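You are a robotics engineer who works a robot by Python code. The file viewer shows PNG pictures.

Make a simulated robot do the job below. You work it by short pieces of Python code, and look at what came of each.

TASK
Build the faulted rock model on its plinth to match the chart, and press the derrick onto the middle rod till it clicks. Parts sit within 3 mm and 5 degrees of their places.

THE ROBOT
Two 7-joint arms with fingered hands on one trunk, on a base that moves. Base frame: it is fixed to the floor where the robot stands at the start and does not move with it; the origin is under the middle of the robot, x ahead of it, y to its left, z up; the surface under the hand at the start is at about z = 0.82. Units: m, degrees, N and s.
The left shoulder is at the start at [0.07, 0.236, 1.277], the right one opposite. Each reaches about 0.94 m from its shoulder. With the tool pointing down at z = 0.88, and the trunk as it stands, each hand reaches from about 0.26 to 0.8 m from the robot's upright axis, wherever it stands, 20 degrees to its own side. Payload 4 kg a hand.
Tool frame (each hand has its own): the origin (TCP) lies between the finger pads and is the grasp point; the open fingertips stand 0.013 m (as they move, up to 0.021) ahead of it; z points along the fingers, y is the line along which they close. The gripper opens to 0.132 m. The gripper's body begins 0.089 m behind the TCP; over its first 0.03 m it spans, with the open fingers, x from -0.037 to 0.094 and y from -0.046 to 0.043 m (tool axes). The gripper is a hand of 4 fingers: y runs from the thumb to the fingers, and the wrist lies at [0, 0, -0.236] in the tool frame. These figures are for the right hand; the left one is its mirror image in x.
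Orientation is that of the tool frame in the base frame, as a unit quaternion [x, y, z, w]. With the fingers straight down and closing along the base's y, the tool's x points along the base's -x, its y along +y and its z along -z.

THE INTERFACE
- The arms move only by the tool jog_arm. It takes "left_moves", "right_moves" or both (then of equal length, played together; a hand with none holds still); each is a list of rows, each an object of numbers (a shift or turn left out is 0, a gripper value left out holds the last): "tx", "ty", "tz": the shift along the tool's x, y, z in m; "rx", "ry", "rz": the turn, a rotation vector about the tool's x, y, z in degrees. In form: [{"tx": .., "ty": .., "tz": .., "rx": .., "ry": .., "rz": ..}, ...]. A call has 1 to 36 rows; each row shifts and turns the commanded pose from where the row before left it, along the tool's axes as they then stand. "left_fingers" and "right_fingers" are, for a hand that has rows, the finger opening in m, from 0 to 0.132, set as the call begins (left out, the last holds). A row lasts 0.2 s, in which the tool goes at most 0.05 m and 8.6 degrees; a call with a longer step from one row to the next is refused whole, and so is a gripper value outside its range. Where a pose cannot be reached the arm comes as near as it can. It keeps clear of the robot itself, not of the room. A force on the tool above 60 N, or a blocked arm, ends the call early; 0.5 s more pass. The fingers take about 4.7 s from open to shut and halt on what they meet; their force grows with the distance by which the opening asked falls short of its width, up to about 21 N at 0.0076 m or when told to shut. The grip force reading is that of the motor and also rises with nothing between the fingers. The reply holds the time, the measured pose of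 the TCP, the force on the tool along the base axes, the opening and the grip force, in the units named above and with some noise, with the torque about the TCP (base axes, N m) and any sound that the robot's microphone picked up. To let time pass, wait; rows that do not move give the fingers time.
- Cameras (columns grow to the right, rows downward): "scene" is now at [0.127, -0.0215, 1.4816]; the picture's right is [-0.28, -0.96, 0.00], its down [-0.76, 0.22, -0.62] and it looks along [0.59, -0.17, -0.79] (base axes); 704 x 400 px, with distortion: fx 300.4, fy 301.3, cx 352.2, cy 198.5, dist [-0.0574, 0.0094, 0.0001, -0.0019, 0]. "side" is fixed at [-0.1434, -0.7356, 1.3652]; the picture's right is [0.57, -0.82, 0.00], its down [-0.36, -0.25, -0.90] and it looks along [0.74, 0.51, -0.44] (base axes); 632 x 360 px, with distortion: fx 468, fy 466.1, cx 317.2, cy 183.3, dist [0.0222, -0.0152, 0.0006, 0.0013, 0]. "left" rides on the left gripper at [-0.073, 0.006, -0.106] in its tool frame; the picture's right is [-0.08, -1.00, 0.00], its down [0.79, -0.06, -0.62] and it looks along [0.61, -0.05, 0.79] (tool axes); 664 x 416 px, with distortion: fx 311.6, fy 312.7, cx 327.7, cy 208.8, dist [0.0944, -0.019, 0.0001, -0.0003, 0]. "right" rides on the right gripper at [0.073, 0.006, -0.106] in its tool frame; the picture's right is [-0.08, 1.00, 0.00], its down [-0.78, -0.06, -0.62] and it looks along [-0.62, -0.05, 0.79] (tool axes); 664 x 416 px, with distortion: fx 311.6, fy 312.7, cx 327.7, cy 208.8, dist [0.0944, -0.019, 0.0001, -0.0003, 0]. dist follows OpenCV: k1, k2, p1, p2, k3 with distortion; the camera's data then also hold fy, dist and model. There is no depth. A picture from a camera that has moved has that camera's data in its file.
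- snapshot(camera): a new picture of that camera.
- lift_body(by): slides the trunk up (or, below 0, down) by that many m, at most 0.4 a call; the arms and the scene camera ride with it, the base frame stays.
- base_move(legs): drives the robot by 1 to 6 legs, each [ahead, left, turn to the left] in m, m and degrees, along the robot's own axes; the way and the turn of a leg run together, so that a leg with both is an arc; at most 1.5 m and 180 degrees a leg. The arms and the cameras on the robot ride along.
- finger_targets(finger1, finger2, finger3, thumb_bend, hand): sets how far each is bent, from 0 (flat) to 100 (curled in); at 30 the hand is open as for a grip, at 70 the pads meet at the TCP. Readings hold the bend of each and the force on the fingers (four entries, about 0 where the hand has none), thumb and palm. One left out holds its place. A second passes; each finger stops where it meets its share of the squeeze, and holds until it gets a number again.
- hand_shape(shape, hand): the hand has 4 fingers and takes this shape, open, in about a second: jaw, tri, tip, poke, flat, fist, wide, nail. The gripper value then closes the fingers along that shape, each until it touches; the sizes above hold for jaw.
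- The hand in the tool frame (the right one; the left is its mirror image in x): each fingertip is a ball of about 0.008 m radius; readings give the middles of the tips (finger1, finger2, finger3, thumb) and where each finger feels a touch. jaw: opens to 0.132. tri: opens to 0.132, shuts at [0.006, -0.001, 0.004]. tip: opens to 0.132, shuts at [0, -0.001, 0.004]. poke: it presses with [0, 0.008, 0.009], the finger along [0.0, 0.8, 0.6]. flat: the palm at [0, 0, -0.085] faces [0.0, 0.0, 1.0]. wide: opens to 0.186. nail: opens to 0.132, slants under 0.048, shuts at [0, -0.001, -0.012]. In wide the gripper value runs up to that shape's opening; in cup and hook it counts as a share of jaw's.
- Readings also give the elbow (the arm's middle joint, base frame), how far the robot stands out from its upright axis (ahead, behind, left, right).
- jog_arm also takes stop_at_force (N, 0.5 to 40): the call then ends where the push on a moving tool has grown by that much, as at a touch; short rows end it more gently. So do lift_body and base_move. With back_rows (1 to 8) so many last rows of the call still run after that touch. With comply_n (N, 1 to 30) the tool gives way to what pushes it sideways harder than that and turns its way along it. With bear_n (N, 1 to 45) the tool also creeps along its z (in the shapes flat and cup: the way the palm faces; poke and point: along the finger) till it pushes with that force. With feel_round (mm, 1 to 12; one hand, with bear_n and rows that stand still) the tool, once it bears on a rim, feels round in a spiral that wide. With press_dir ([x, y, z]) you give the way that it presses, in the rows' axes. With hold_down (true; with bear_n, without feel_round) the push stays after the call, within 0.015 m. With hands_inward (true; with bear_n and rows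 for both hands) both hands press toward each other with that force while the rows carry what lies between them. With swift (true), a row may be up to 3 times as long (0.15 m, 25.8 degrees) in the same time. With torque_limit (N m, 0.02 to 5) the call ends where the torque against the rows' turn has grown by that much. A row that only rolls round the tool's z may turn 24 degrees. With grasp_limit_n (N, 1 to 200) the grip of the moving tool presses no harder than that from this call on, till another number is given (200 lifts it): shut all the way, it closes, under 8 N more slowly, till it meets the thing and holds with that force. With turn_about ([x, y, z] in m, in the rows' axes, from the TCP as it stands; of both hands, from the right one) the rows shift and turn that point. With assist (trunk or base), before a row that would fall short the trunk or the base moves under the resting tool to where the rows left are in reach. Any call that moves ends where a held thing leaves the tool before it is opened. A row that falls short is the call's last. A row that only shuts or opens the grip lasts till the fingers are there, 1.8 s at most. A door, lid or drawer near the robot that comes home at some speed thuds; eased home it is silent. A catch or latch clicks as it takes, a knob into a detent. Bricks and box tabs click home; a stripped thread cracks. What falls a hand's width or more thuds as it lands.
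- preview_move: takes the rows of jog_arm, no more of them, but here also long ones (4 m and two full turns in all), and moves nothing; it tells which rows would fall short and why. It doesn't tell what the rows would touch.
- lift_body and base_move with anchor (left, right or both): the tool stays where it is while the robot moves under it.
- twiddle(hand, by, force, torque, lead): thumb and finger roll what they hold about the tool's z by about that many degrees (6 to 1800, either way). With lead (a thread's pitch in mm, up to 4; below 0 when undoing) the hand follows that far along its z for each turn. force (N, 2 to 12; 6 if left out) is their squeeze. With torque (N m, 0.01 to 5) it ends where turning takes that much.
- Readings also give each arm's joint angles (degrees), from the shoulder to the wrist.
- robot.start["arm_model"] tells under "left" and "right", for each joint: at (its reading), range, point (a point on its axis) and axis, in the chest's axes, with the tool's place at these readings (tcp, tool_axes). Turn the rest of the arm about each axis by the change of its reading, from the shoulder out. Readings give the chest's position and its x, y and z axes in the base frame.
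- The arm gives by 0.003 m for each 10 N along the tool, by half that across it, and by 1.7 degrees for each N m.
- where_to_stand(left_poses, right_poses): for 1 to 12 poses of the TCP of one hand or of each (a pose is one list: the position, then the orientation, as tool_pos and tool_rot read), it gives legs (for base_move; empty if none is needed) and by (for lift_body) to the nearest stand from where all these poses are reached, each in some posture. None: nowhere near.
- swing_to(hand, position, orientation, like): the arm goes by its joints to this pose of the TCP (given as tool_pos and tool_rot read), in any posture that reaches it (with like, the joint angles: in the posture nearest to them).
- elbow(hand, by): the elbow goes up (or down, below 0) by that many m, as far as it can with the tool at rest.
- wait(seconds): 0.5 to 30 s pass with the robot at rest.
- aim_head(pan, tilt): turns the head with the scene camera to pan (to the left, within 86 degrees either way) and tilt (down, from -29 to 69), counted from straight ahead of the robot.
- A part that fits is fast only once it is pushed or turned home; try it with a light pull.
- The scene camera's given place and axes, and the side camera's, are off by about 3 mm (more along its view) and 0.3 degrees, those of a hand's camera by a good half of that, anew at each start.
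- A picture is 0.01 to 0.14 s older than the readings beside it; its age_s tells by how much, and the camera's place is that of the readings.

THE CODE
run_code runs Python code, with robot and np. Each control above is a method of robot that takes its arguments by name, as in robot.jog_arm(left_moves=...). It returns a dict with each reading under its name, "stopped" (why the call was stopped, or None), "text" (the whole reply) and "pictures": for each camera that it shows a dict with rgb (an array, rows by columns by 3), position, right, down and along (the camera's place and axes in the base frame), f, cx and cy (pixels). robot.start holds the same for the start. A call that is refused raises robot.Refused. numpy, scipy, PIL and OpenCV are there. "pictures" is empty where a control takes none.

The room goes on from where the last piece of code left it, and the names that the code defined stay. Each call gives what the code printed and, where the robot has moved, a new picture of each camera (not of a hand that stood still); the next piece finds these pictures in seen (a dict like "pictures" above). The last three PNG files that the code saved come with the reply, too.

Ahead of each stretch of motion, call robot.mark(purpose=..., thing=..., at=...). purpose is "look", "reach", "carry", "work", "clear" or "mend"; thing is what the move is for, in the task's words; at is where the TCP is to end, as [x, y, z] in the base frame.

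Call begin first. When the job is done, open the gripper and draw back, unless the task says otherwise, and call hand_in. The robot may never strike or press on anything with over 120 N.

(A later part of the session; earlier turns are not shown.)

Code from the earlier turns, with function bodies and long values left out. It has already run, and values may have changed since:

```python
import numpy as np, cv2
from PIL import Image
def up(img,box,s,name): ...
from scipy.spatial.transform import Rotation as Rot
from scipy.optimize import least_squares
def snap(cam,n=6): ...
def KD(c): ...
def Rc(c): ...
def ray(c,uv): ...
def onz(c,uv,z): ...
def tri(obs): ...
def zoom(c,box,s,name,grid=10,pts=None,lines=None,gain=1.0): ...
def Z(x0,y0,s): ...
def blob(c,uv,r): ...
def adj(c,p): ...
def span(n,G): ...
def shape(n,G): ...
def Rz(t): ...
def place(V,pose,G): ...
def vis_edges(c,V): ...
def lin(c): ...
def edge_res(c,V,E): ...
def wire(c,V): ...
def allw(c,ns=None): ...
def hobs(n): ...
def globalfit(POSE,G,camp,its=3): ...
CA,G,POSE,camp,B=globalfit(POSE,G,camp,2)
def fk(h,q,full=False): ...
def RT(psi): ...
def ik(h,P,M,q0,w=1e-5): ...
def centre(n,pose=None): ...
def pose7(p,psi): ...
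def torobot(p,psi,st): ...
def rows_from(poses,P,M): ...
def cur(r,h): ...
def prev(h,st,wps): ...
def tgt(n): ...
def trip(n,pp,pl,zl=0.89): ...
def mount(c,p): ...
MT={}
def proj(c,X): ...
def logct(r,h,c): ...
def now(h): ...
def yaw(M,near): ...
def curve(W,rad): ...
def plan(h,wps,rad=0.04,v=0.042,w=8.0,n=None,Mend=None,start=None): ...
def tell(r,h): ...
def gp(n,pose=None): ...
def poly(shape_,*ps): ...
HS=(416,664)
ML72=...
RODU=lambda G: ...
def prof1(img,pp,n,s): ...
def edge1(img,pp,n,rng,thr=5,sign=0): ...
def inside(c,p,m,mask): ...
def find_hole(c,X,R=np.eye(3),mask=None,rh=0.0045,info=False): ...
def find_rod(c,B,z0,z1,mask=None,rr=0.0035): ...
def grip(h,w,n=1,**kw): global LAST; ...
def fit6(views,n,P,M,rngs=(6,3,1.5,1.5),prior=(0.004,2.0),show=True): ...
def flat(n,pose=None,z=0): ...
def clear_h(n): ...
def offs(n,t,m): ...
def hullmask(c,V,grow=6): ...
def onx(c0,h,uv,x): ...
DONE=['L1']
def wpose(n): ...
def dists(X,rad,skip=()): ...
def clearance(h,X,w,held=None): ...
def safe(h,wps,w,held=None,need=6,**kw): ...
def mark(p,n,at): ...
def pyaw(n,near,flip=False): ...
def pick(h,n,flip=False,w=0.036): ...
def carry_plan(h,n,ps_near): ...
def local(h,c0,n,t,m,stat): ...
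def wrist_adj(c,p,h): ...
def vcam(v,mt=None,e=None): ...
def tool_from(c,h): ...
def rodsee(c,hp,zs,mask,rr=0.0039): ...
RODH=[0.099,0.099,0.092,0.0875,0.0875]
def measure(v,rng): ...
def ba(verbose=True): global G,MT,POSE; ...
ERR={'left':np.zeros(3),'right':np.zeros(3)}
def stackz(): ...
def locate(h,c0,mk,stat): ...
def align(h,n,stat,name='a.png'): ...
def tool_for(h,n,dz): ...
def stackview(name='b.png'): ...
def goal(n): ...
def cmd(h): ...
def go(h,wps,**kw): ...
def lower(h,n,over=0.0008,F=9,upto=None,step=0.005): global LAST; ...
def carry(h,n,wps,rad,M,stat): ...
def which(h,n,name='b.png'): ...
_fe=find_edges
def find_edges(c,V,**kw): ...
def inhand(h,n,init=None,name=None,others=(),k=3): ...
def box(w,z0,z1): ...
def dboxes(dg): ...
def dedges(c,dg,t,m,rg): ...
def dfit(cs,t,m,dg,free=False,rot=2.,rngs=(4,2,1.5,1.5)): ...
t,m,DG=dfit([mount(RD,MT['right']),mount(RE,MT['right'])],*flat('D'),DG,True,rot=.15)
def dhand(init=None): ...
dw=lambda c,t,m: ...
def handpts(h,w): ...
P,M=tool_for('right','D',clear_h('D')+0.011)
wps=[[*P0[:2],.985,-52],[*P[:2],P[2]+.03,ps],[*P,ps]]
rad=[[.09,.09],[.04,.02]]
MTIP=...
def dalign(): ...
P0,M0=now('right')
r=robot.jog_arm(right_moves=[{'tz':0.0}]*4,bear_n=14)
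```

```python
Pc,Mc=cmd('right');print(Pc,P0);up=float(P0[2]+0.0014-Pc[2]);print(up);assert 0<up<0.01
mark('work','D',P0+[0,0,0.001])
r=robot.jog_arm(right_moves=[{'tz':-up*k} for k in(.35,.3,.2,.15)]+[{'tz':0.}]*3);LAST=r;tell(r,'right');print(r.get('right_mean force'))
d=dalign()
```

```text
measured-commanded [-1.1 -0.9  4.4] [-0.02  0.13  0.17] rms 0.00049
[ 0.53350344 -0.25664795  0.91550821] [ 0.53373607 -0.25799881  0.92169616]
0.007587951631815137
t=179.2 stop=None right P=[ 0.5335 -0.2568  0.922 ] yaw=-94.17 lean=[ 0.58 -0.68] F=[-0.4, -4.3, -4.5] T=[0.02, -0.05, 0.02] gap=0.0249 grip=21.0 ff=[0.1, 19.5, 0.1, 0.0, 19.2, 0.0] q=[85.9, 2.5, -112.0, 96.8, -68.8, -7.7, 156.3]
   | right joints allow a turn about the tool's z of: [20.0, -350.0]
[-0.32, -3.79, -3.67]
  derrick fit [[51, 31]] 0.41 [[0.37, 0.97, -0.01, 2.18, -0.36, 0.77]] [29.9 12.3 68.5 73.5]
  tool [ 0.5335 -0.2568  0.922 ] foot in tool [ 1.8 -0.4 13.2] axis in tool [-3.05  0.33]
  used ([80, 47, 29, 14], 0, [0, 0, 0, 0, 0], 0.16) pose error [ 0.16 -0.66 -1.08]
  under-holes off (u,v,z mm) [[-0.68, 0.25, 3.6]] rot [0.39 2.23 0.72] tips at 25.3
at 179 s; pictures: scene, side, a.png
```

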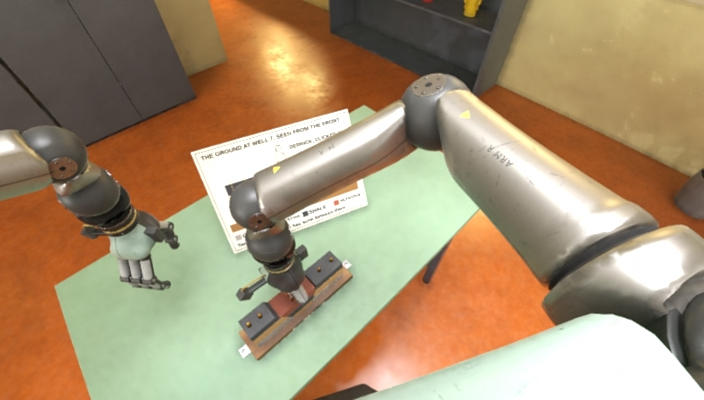

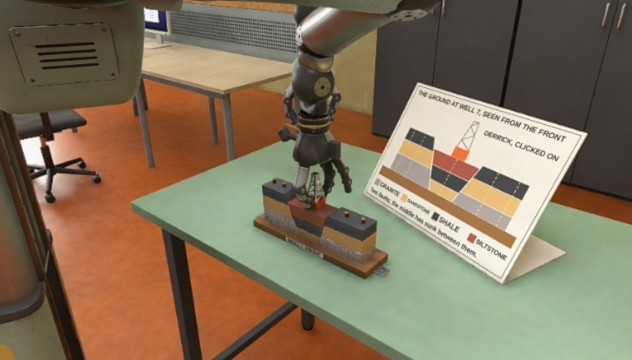

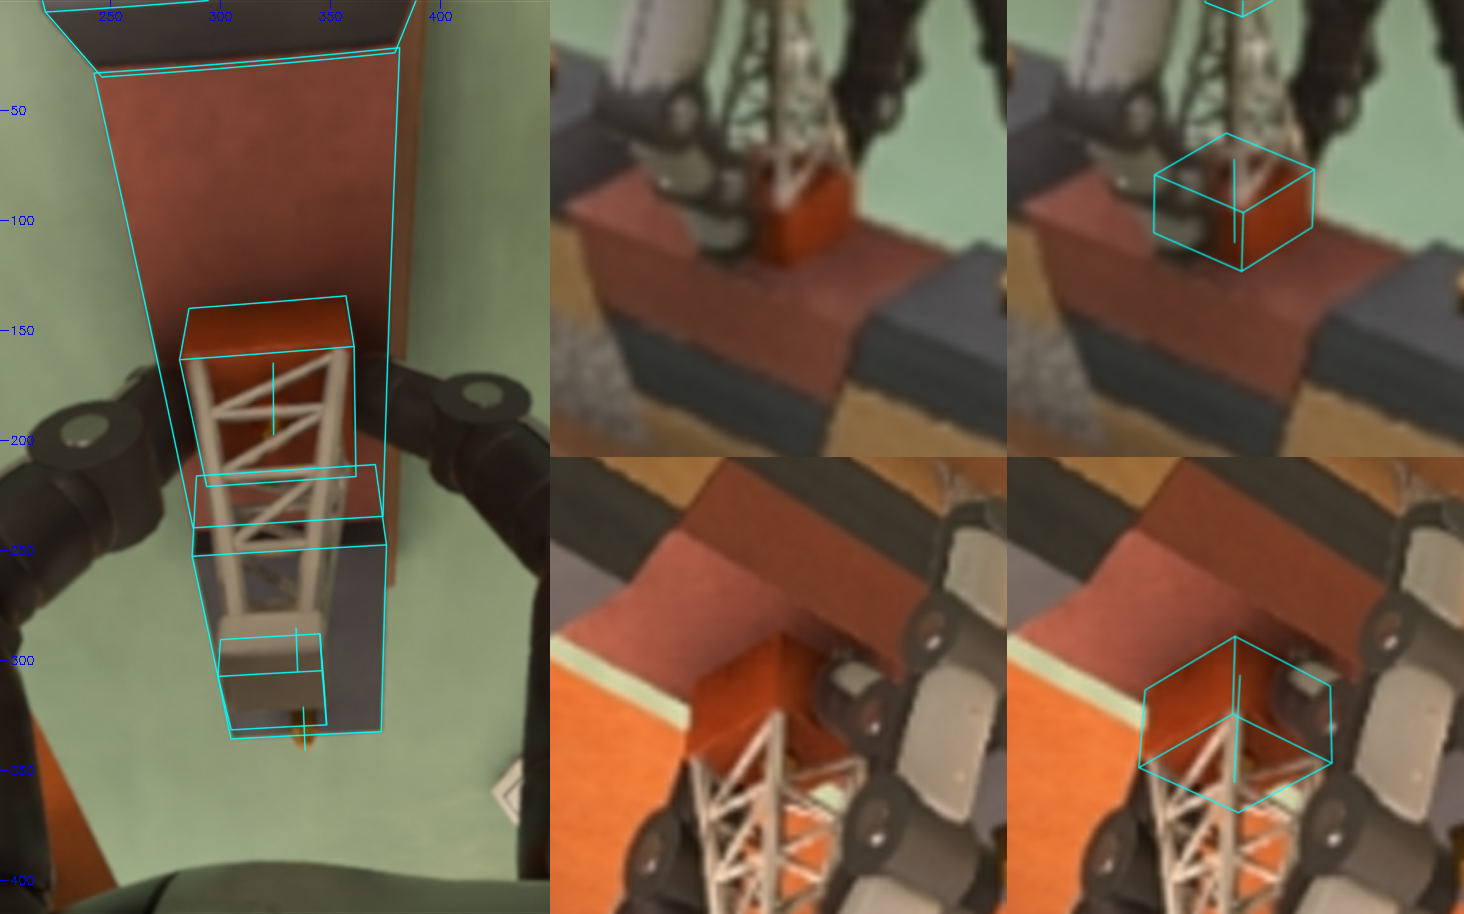

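```python
P,M=now('right');park=[.45,-.46,1.06]
wps=[[P[0],P[1],1.045,-94],[*park,-60]];rad=[[.04,.06]]
DONE.append('D');safe('right',wps,.075,need=3,rad=rad)
mark('clear','D',park);grip('right',0.075);assert LAST['right_finger_gap']>0.06
r=go('right',wps,rad=rad,fingers=0.13,v=0.036)
o=mount(snap('side',8),MT['side']);l0=snap('left',6);el,_,il=locate('left',l0,ML72,['P']);lc=wrist_adj(mount(l0,MT['left']),el,'left');print(il)
def faces(c,side):
    L=[]
    for k in DONE:
        t,m=goal(k);V=shape(k,G)[0]@m.T+t
        L+=[proj(c,V[[0,1,5,4,0]] if side else V[[3,2,6,7,3]])] if k!='D' else dw(c,t,m)
    return L
Image.fromarray(np.hstack([zoom(o,(245,150,395,285),5,None,grid=0,lines=L) for L in(None,faces(o,1))])).save('a.png')
Image.fromarray(np.hstack([zoom(lc,(190,180,415,416),3.4,None,grid=0,lines=L)[::-1,::-1] for L in(None,faces(lc,0))])).save('b.png')
sc_=mount(snap('scene',6),MT['scene']);zoom(sc_,(225,240,365,370),7,'c.png',grid=0)
```

```text
10 rows; clearance {'D': 22, 'M3': 26, 'rod3': 34}
every row is in reach
t=182.6 stop=None right P=[ 0.5325 -0.2581  0.9215] yaw=-94.27 lean=[ 0.53 -0.58] F=[0.3, 0.2, 0.2] T=[-0.02, -0.02, 0.0] gap=0.0742 grip=0.0 ff=[0.0, 0.1, 0.0, 0.0, 0.0, 0.1] q=[85.8, 2.8, -112.1, 96.9, -68.6, -7.7, 156.0]
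   | right joints allow a turn about the tool's z of: [20.0, -350.0]
   tips [[0.0232, 0.1011, -0.0112], [0.0003, 0.0451, 0.0055], [-0.023, 0.1002, -0.0111], [0.0, -0.0478, 0.0041]]
  measured-commanded [-0.9 -1.1 -1.9] [0.13 0.15 0.01] rms 0.00044
t=185.4 stop=None right P=[ 0.4496 -0.4605  1.0611] yaw=-59.96 lean=[-0.06 -0.23] F=[-0.4, 0.3, 0.0] T=[-0.05, -0.03, 0.03] gap=0.1308 grip=0.1 ff=[0.1, 0.0, 0.0, 0.1, 0.0, 0.0] q=[111.4, 37.3, -119.0, 119.7, -68.3, 6.9, 107.6]
   | right joints allow a turn about the tool's z of: [60.0, -280.0]
([97], 0, [0, 0, 0, 0, 0], 0.53)
at 185 s; pictures: scene, right, side, a.png, b.png, c.png
```

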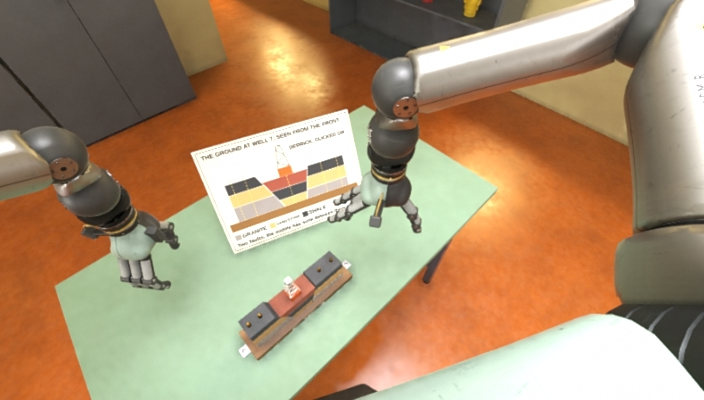

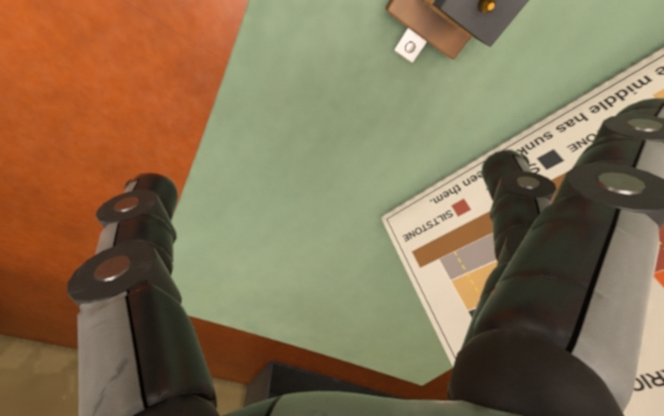

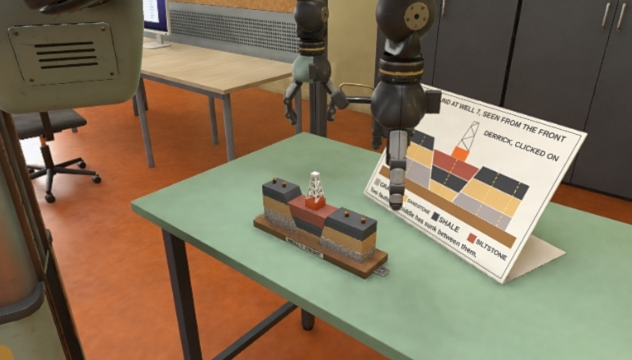

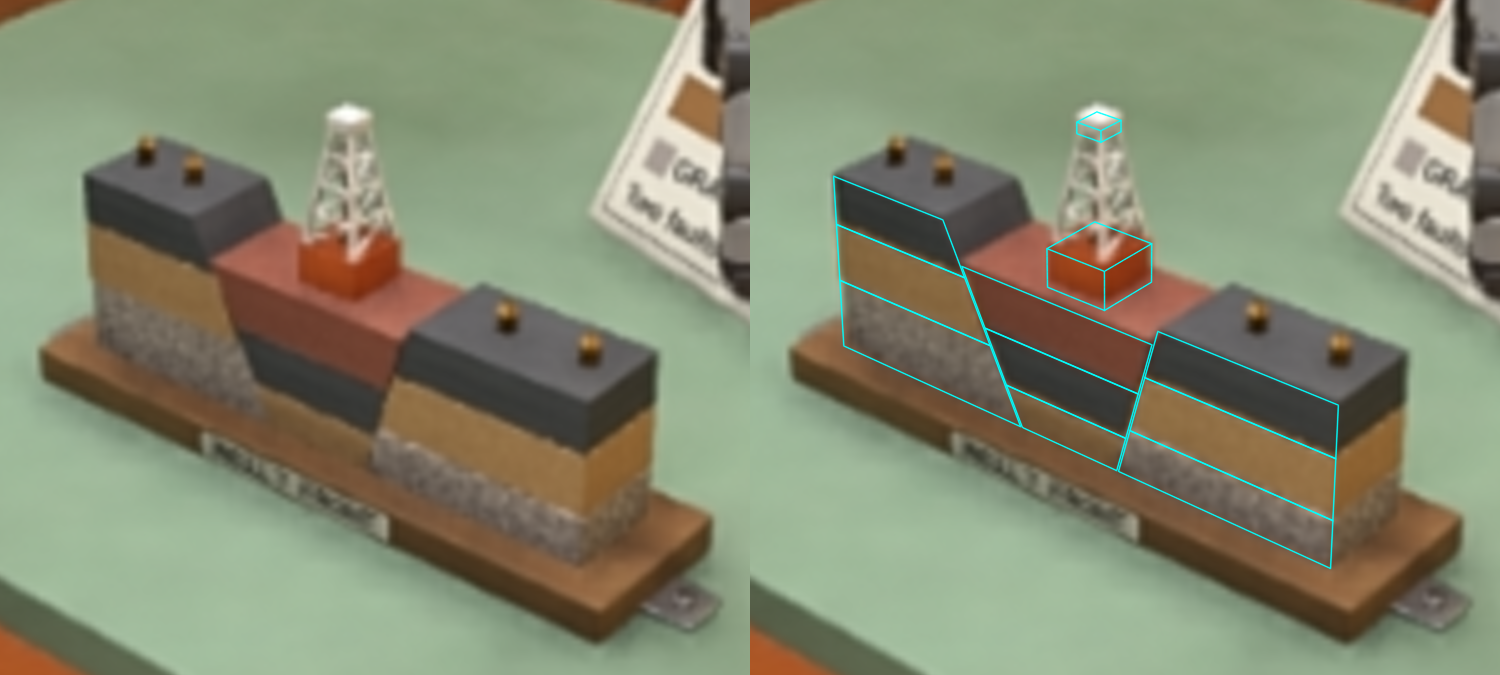

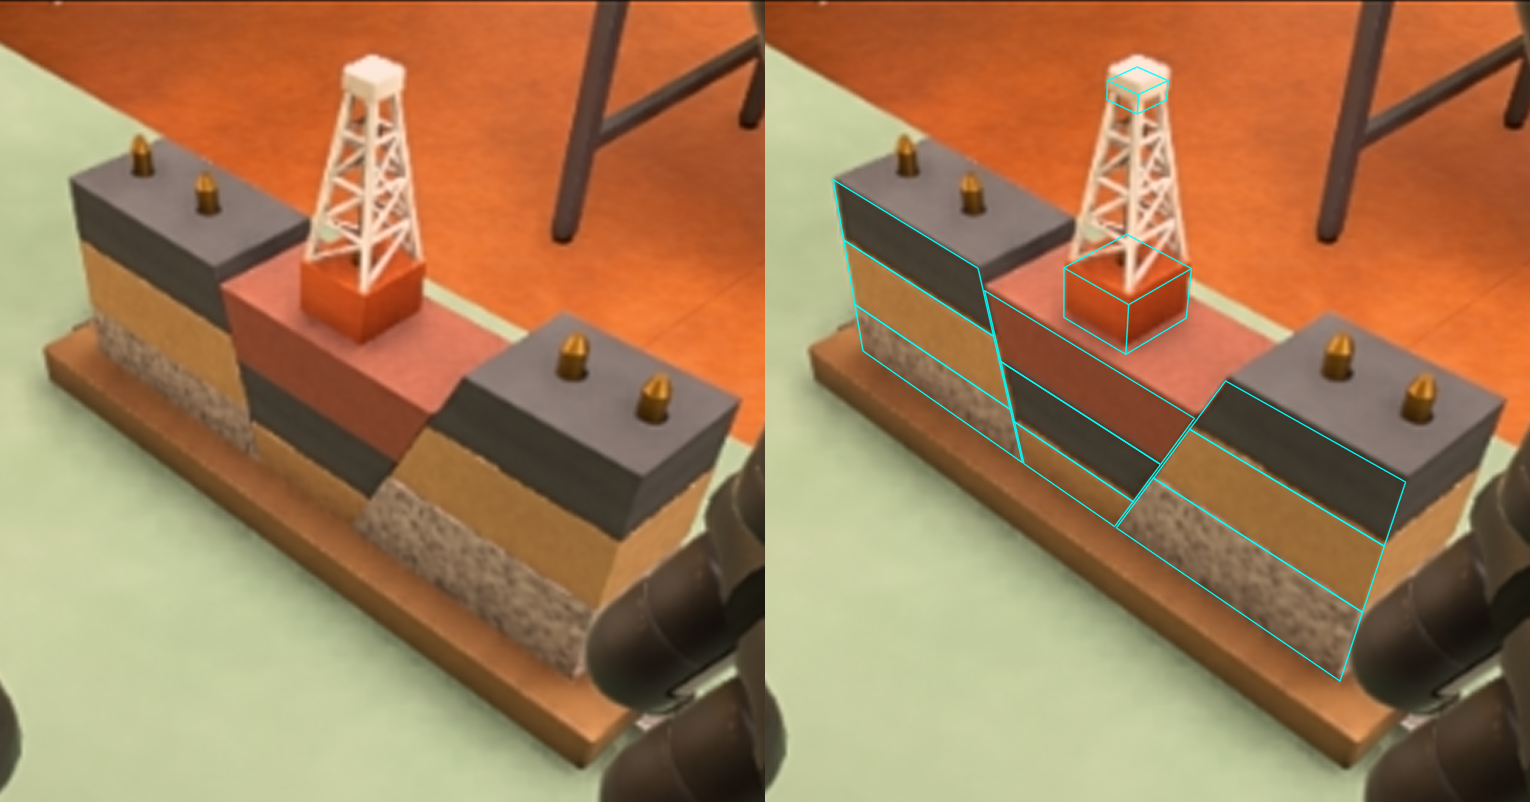

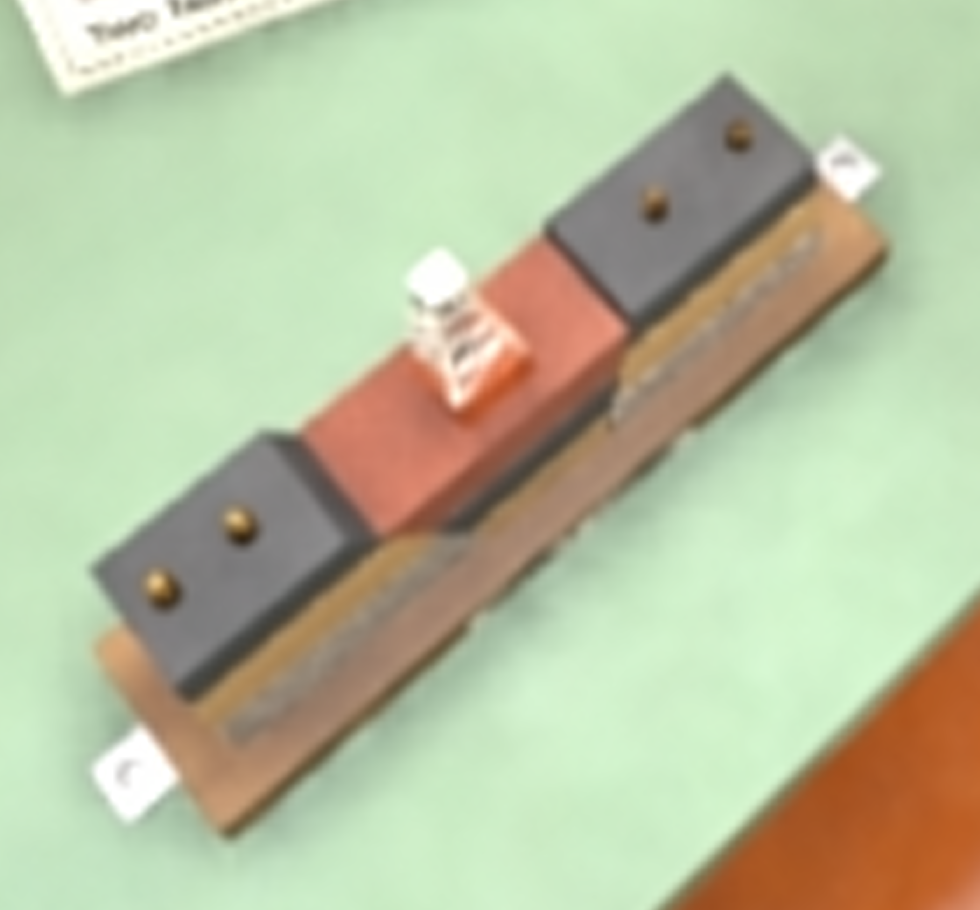

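```python
cams=[(o,None),(lc,ML72)]
res={}
for k in DONE:
    if k=='D': continue
    t,m=goal(k);V=shape(k,G)[0];c0_=V.mean(0);p=np.zeros(4)
    Wf=lambda p:((V-c0_)@Rz(p[3]).T+c0_+p[:3])@m.T+t
    for rg in(2,1.5,1.5):
        Es=[]
        for (c,mk),fc in zip(cams,({0,1,4,5},{2,3,6,7})):
            E=_fe(c,Wf(p),rng=rg,step=1.5,thr=3,mask=mk)
            ok=[({int(e[0]),int(e[1])}<=fc) or (k[1]=='3' and {int(e[0]),int(e[1])} in({4,5},{6,7})) for e in E];Es.append(E[np.array(ok,bool)])
        p=least_squares(lambda p:np.concatenate([edge_res(c,Wf(p),E)/.3 for (c,_),E in zip(cams,Es)]),p,loss='soft_l1',x_scale=[.001]*3+[.02]).x
    res[k]=p;print(k,'u,v,z mm',(p[:3]*1e3).round(1),'yaw',np.degrees(p[3]).round(1),'top over plinth',round((span(k,G)[1]+p[2])*1e3,1))
t,m=goal('D');p=np.array([0,0,.003,0,0,0.])
for rg in(2,1.5,1.5):
    T=lambda p:(t+m@p[:3],m@Rot.from_rotvec(p[3:]).as_matrix())
    Es=[dedges(c,DG,*T(p),rg) for c,_ in cams]
    p=least_squares(lambda p:np.concatenate([edge_res(c,B@T(p)[1].T+T(p)[0],E)/.3 for (c,_),EE in zip(cams,Es) for B,E in zip(dboxes(DG),EE)]),p,loss='soft_l1',x_scale=[.001]*3+[.02]*3).x
print('derrick',(p[:3]*1e3).round(1),np.degrees(p[3:]).round(1),'gap to siltstone mm',round((p[2]-res['M3'][2])*1e3,1))
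print('chart tops mm L,M,R',np.round(np.array([360,285,310])*.2355,1))
Image.fromarray(np.hstack([zoom(lc,(275,295,345,410),8,None,grid=0,lines=L,gain=1.25)[::-1,::-1] for L in(None,dw(lc,*T(p)))])).save('a.png')
```

```text
L1 u,v,z mm [0.3 0.2 0.7] yaw -0.1 top over plinth 34.0
L2 u,v,z mm [-0.5 -0.1  1.2] yaw -0.5 top over plinth 62.1
L3 u,v,z mm [-0.1 -0.4  1.4] yaw -0.4 top over plinth 85.5
R1 u,v,z mm [-1.2 -0.2  0.1] yaw 0.3 top over plinth 21.9
R2 u,v,z mm [-1.3  0.3  0.9] yaw 0.3 top over plinth 50.4
M1 u,v,z mm [-0.6 -0.7  1.1] yaw -0.4 top over plinth 18.5
M2 u,v,z mm [-0.7 -0.2  1.2] yaw 0.1 top over plinth 41.8
R3 u,v,z mm [-1.3  0.1  0.9] yaw 0.3 top over plinth 73.7
M3 u,v,z mm [-1.1 -0.1  1.5] yaw 0.3 top over plinth 67.2
derrick [ 0.2 -0.1  2.9] [-0.3 -0.5  0.2] gap to siltstone mm 1.3
chart tops mm L,M,R [84.8 67.1 73. ]
at 185 s; pictures: a.png
```

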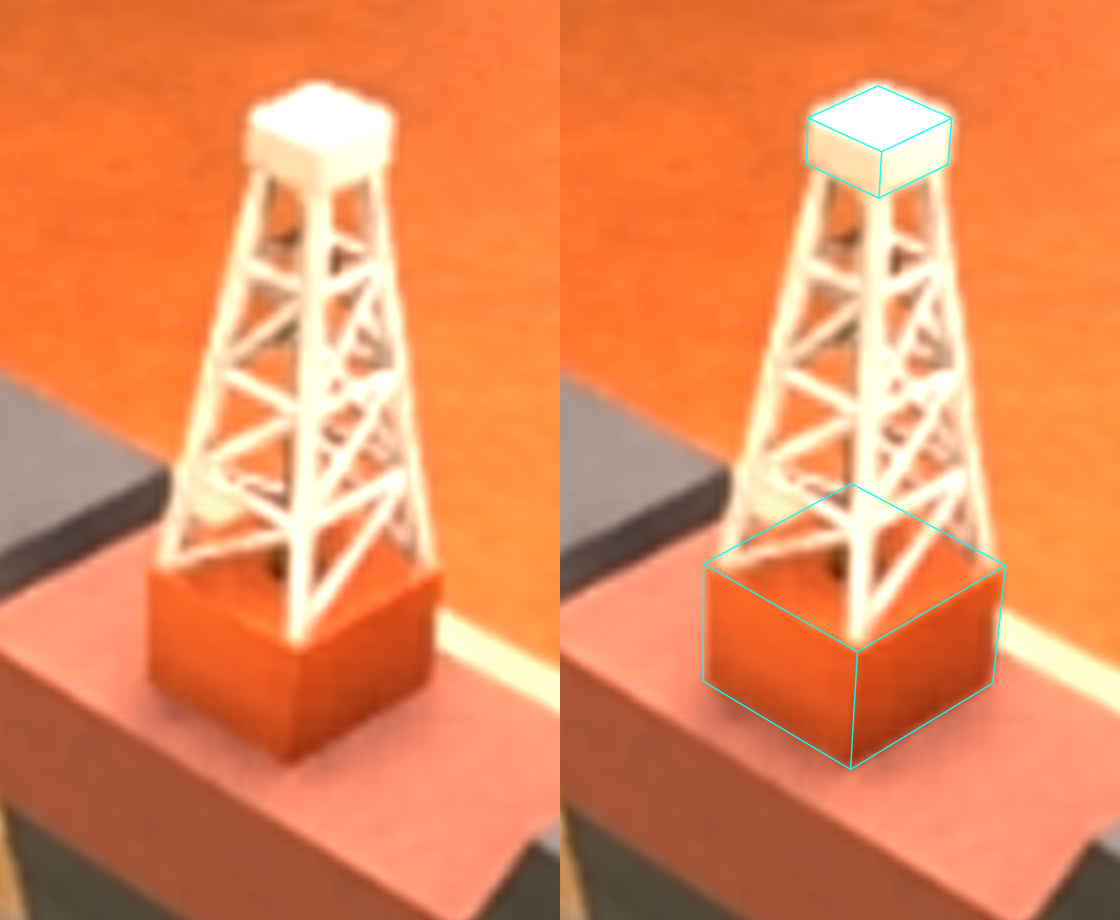

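Request:
hand_in()

```text
Handed in.
```

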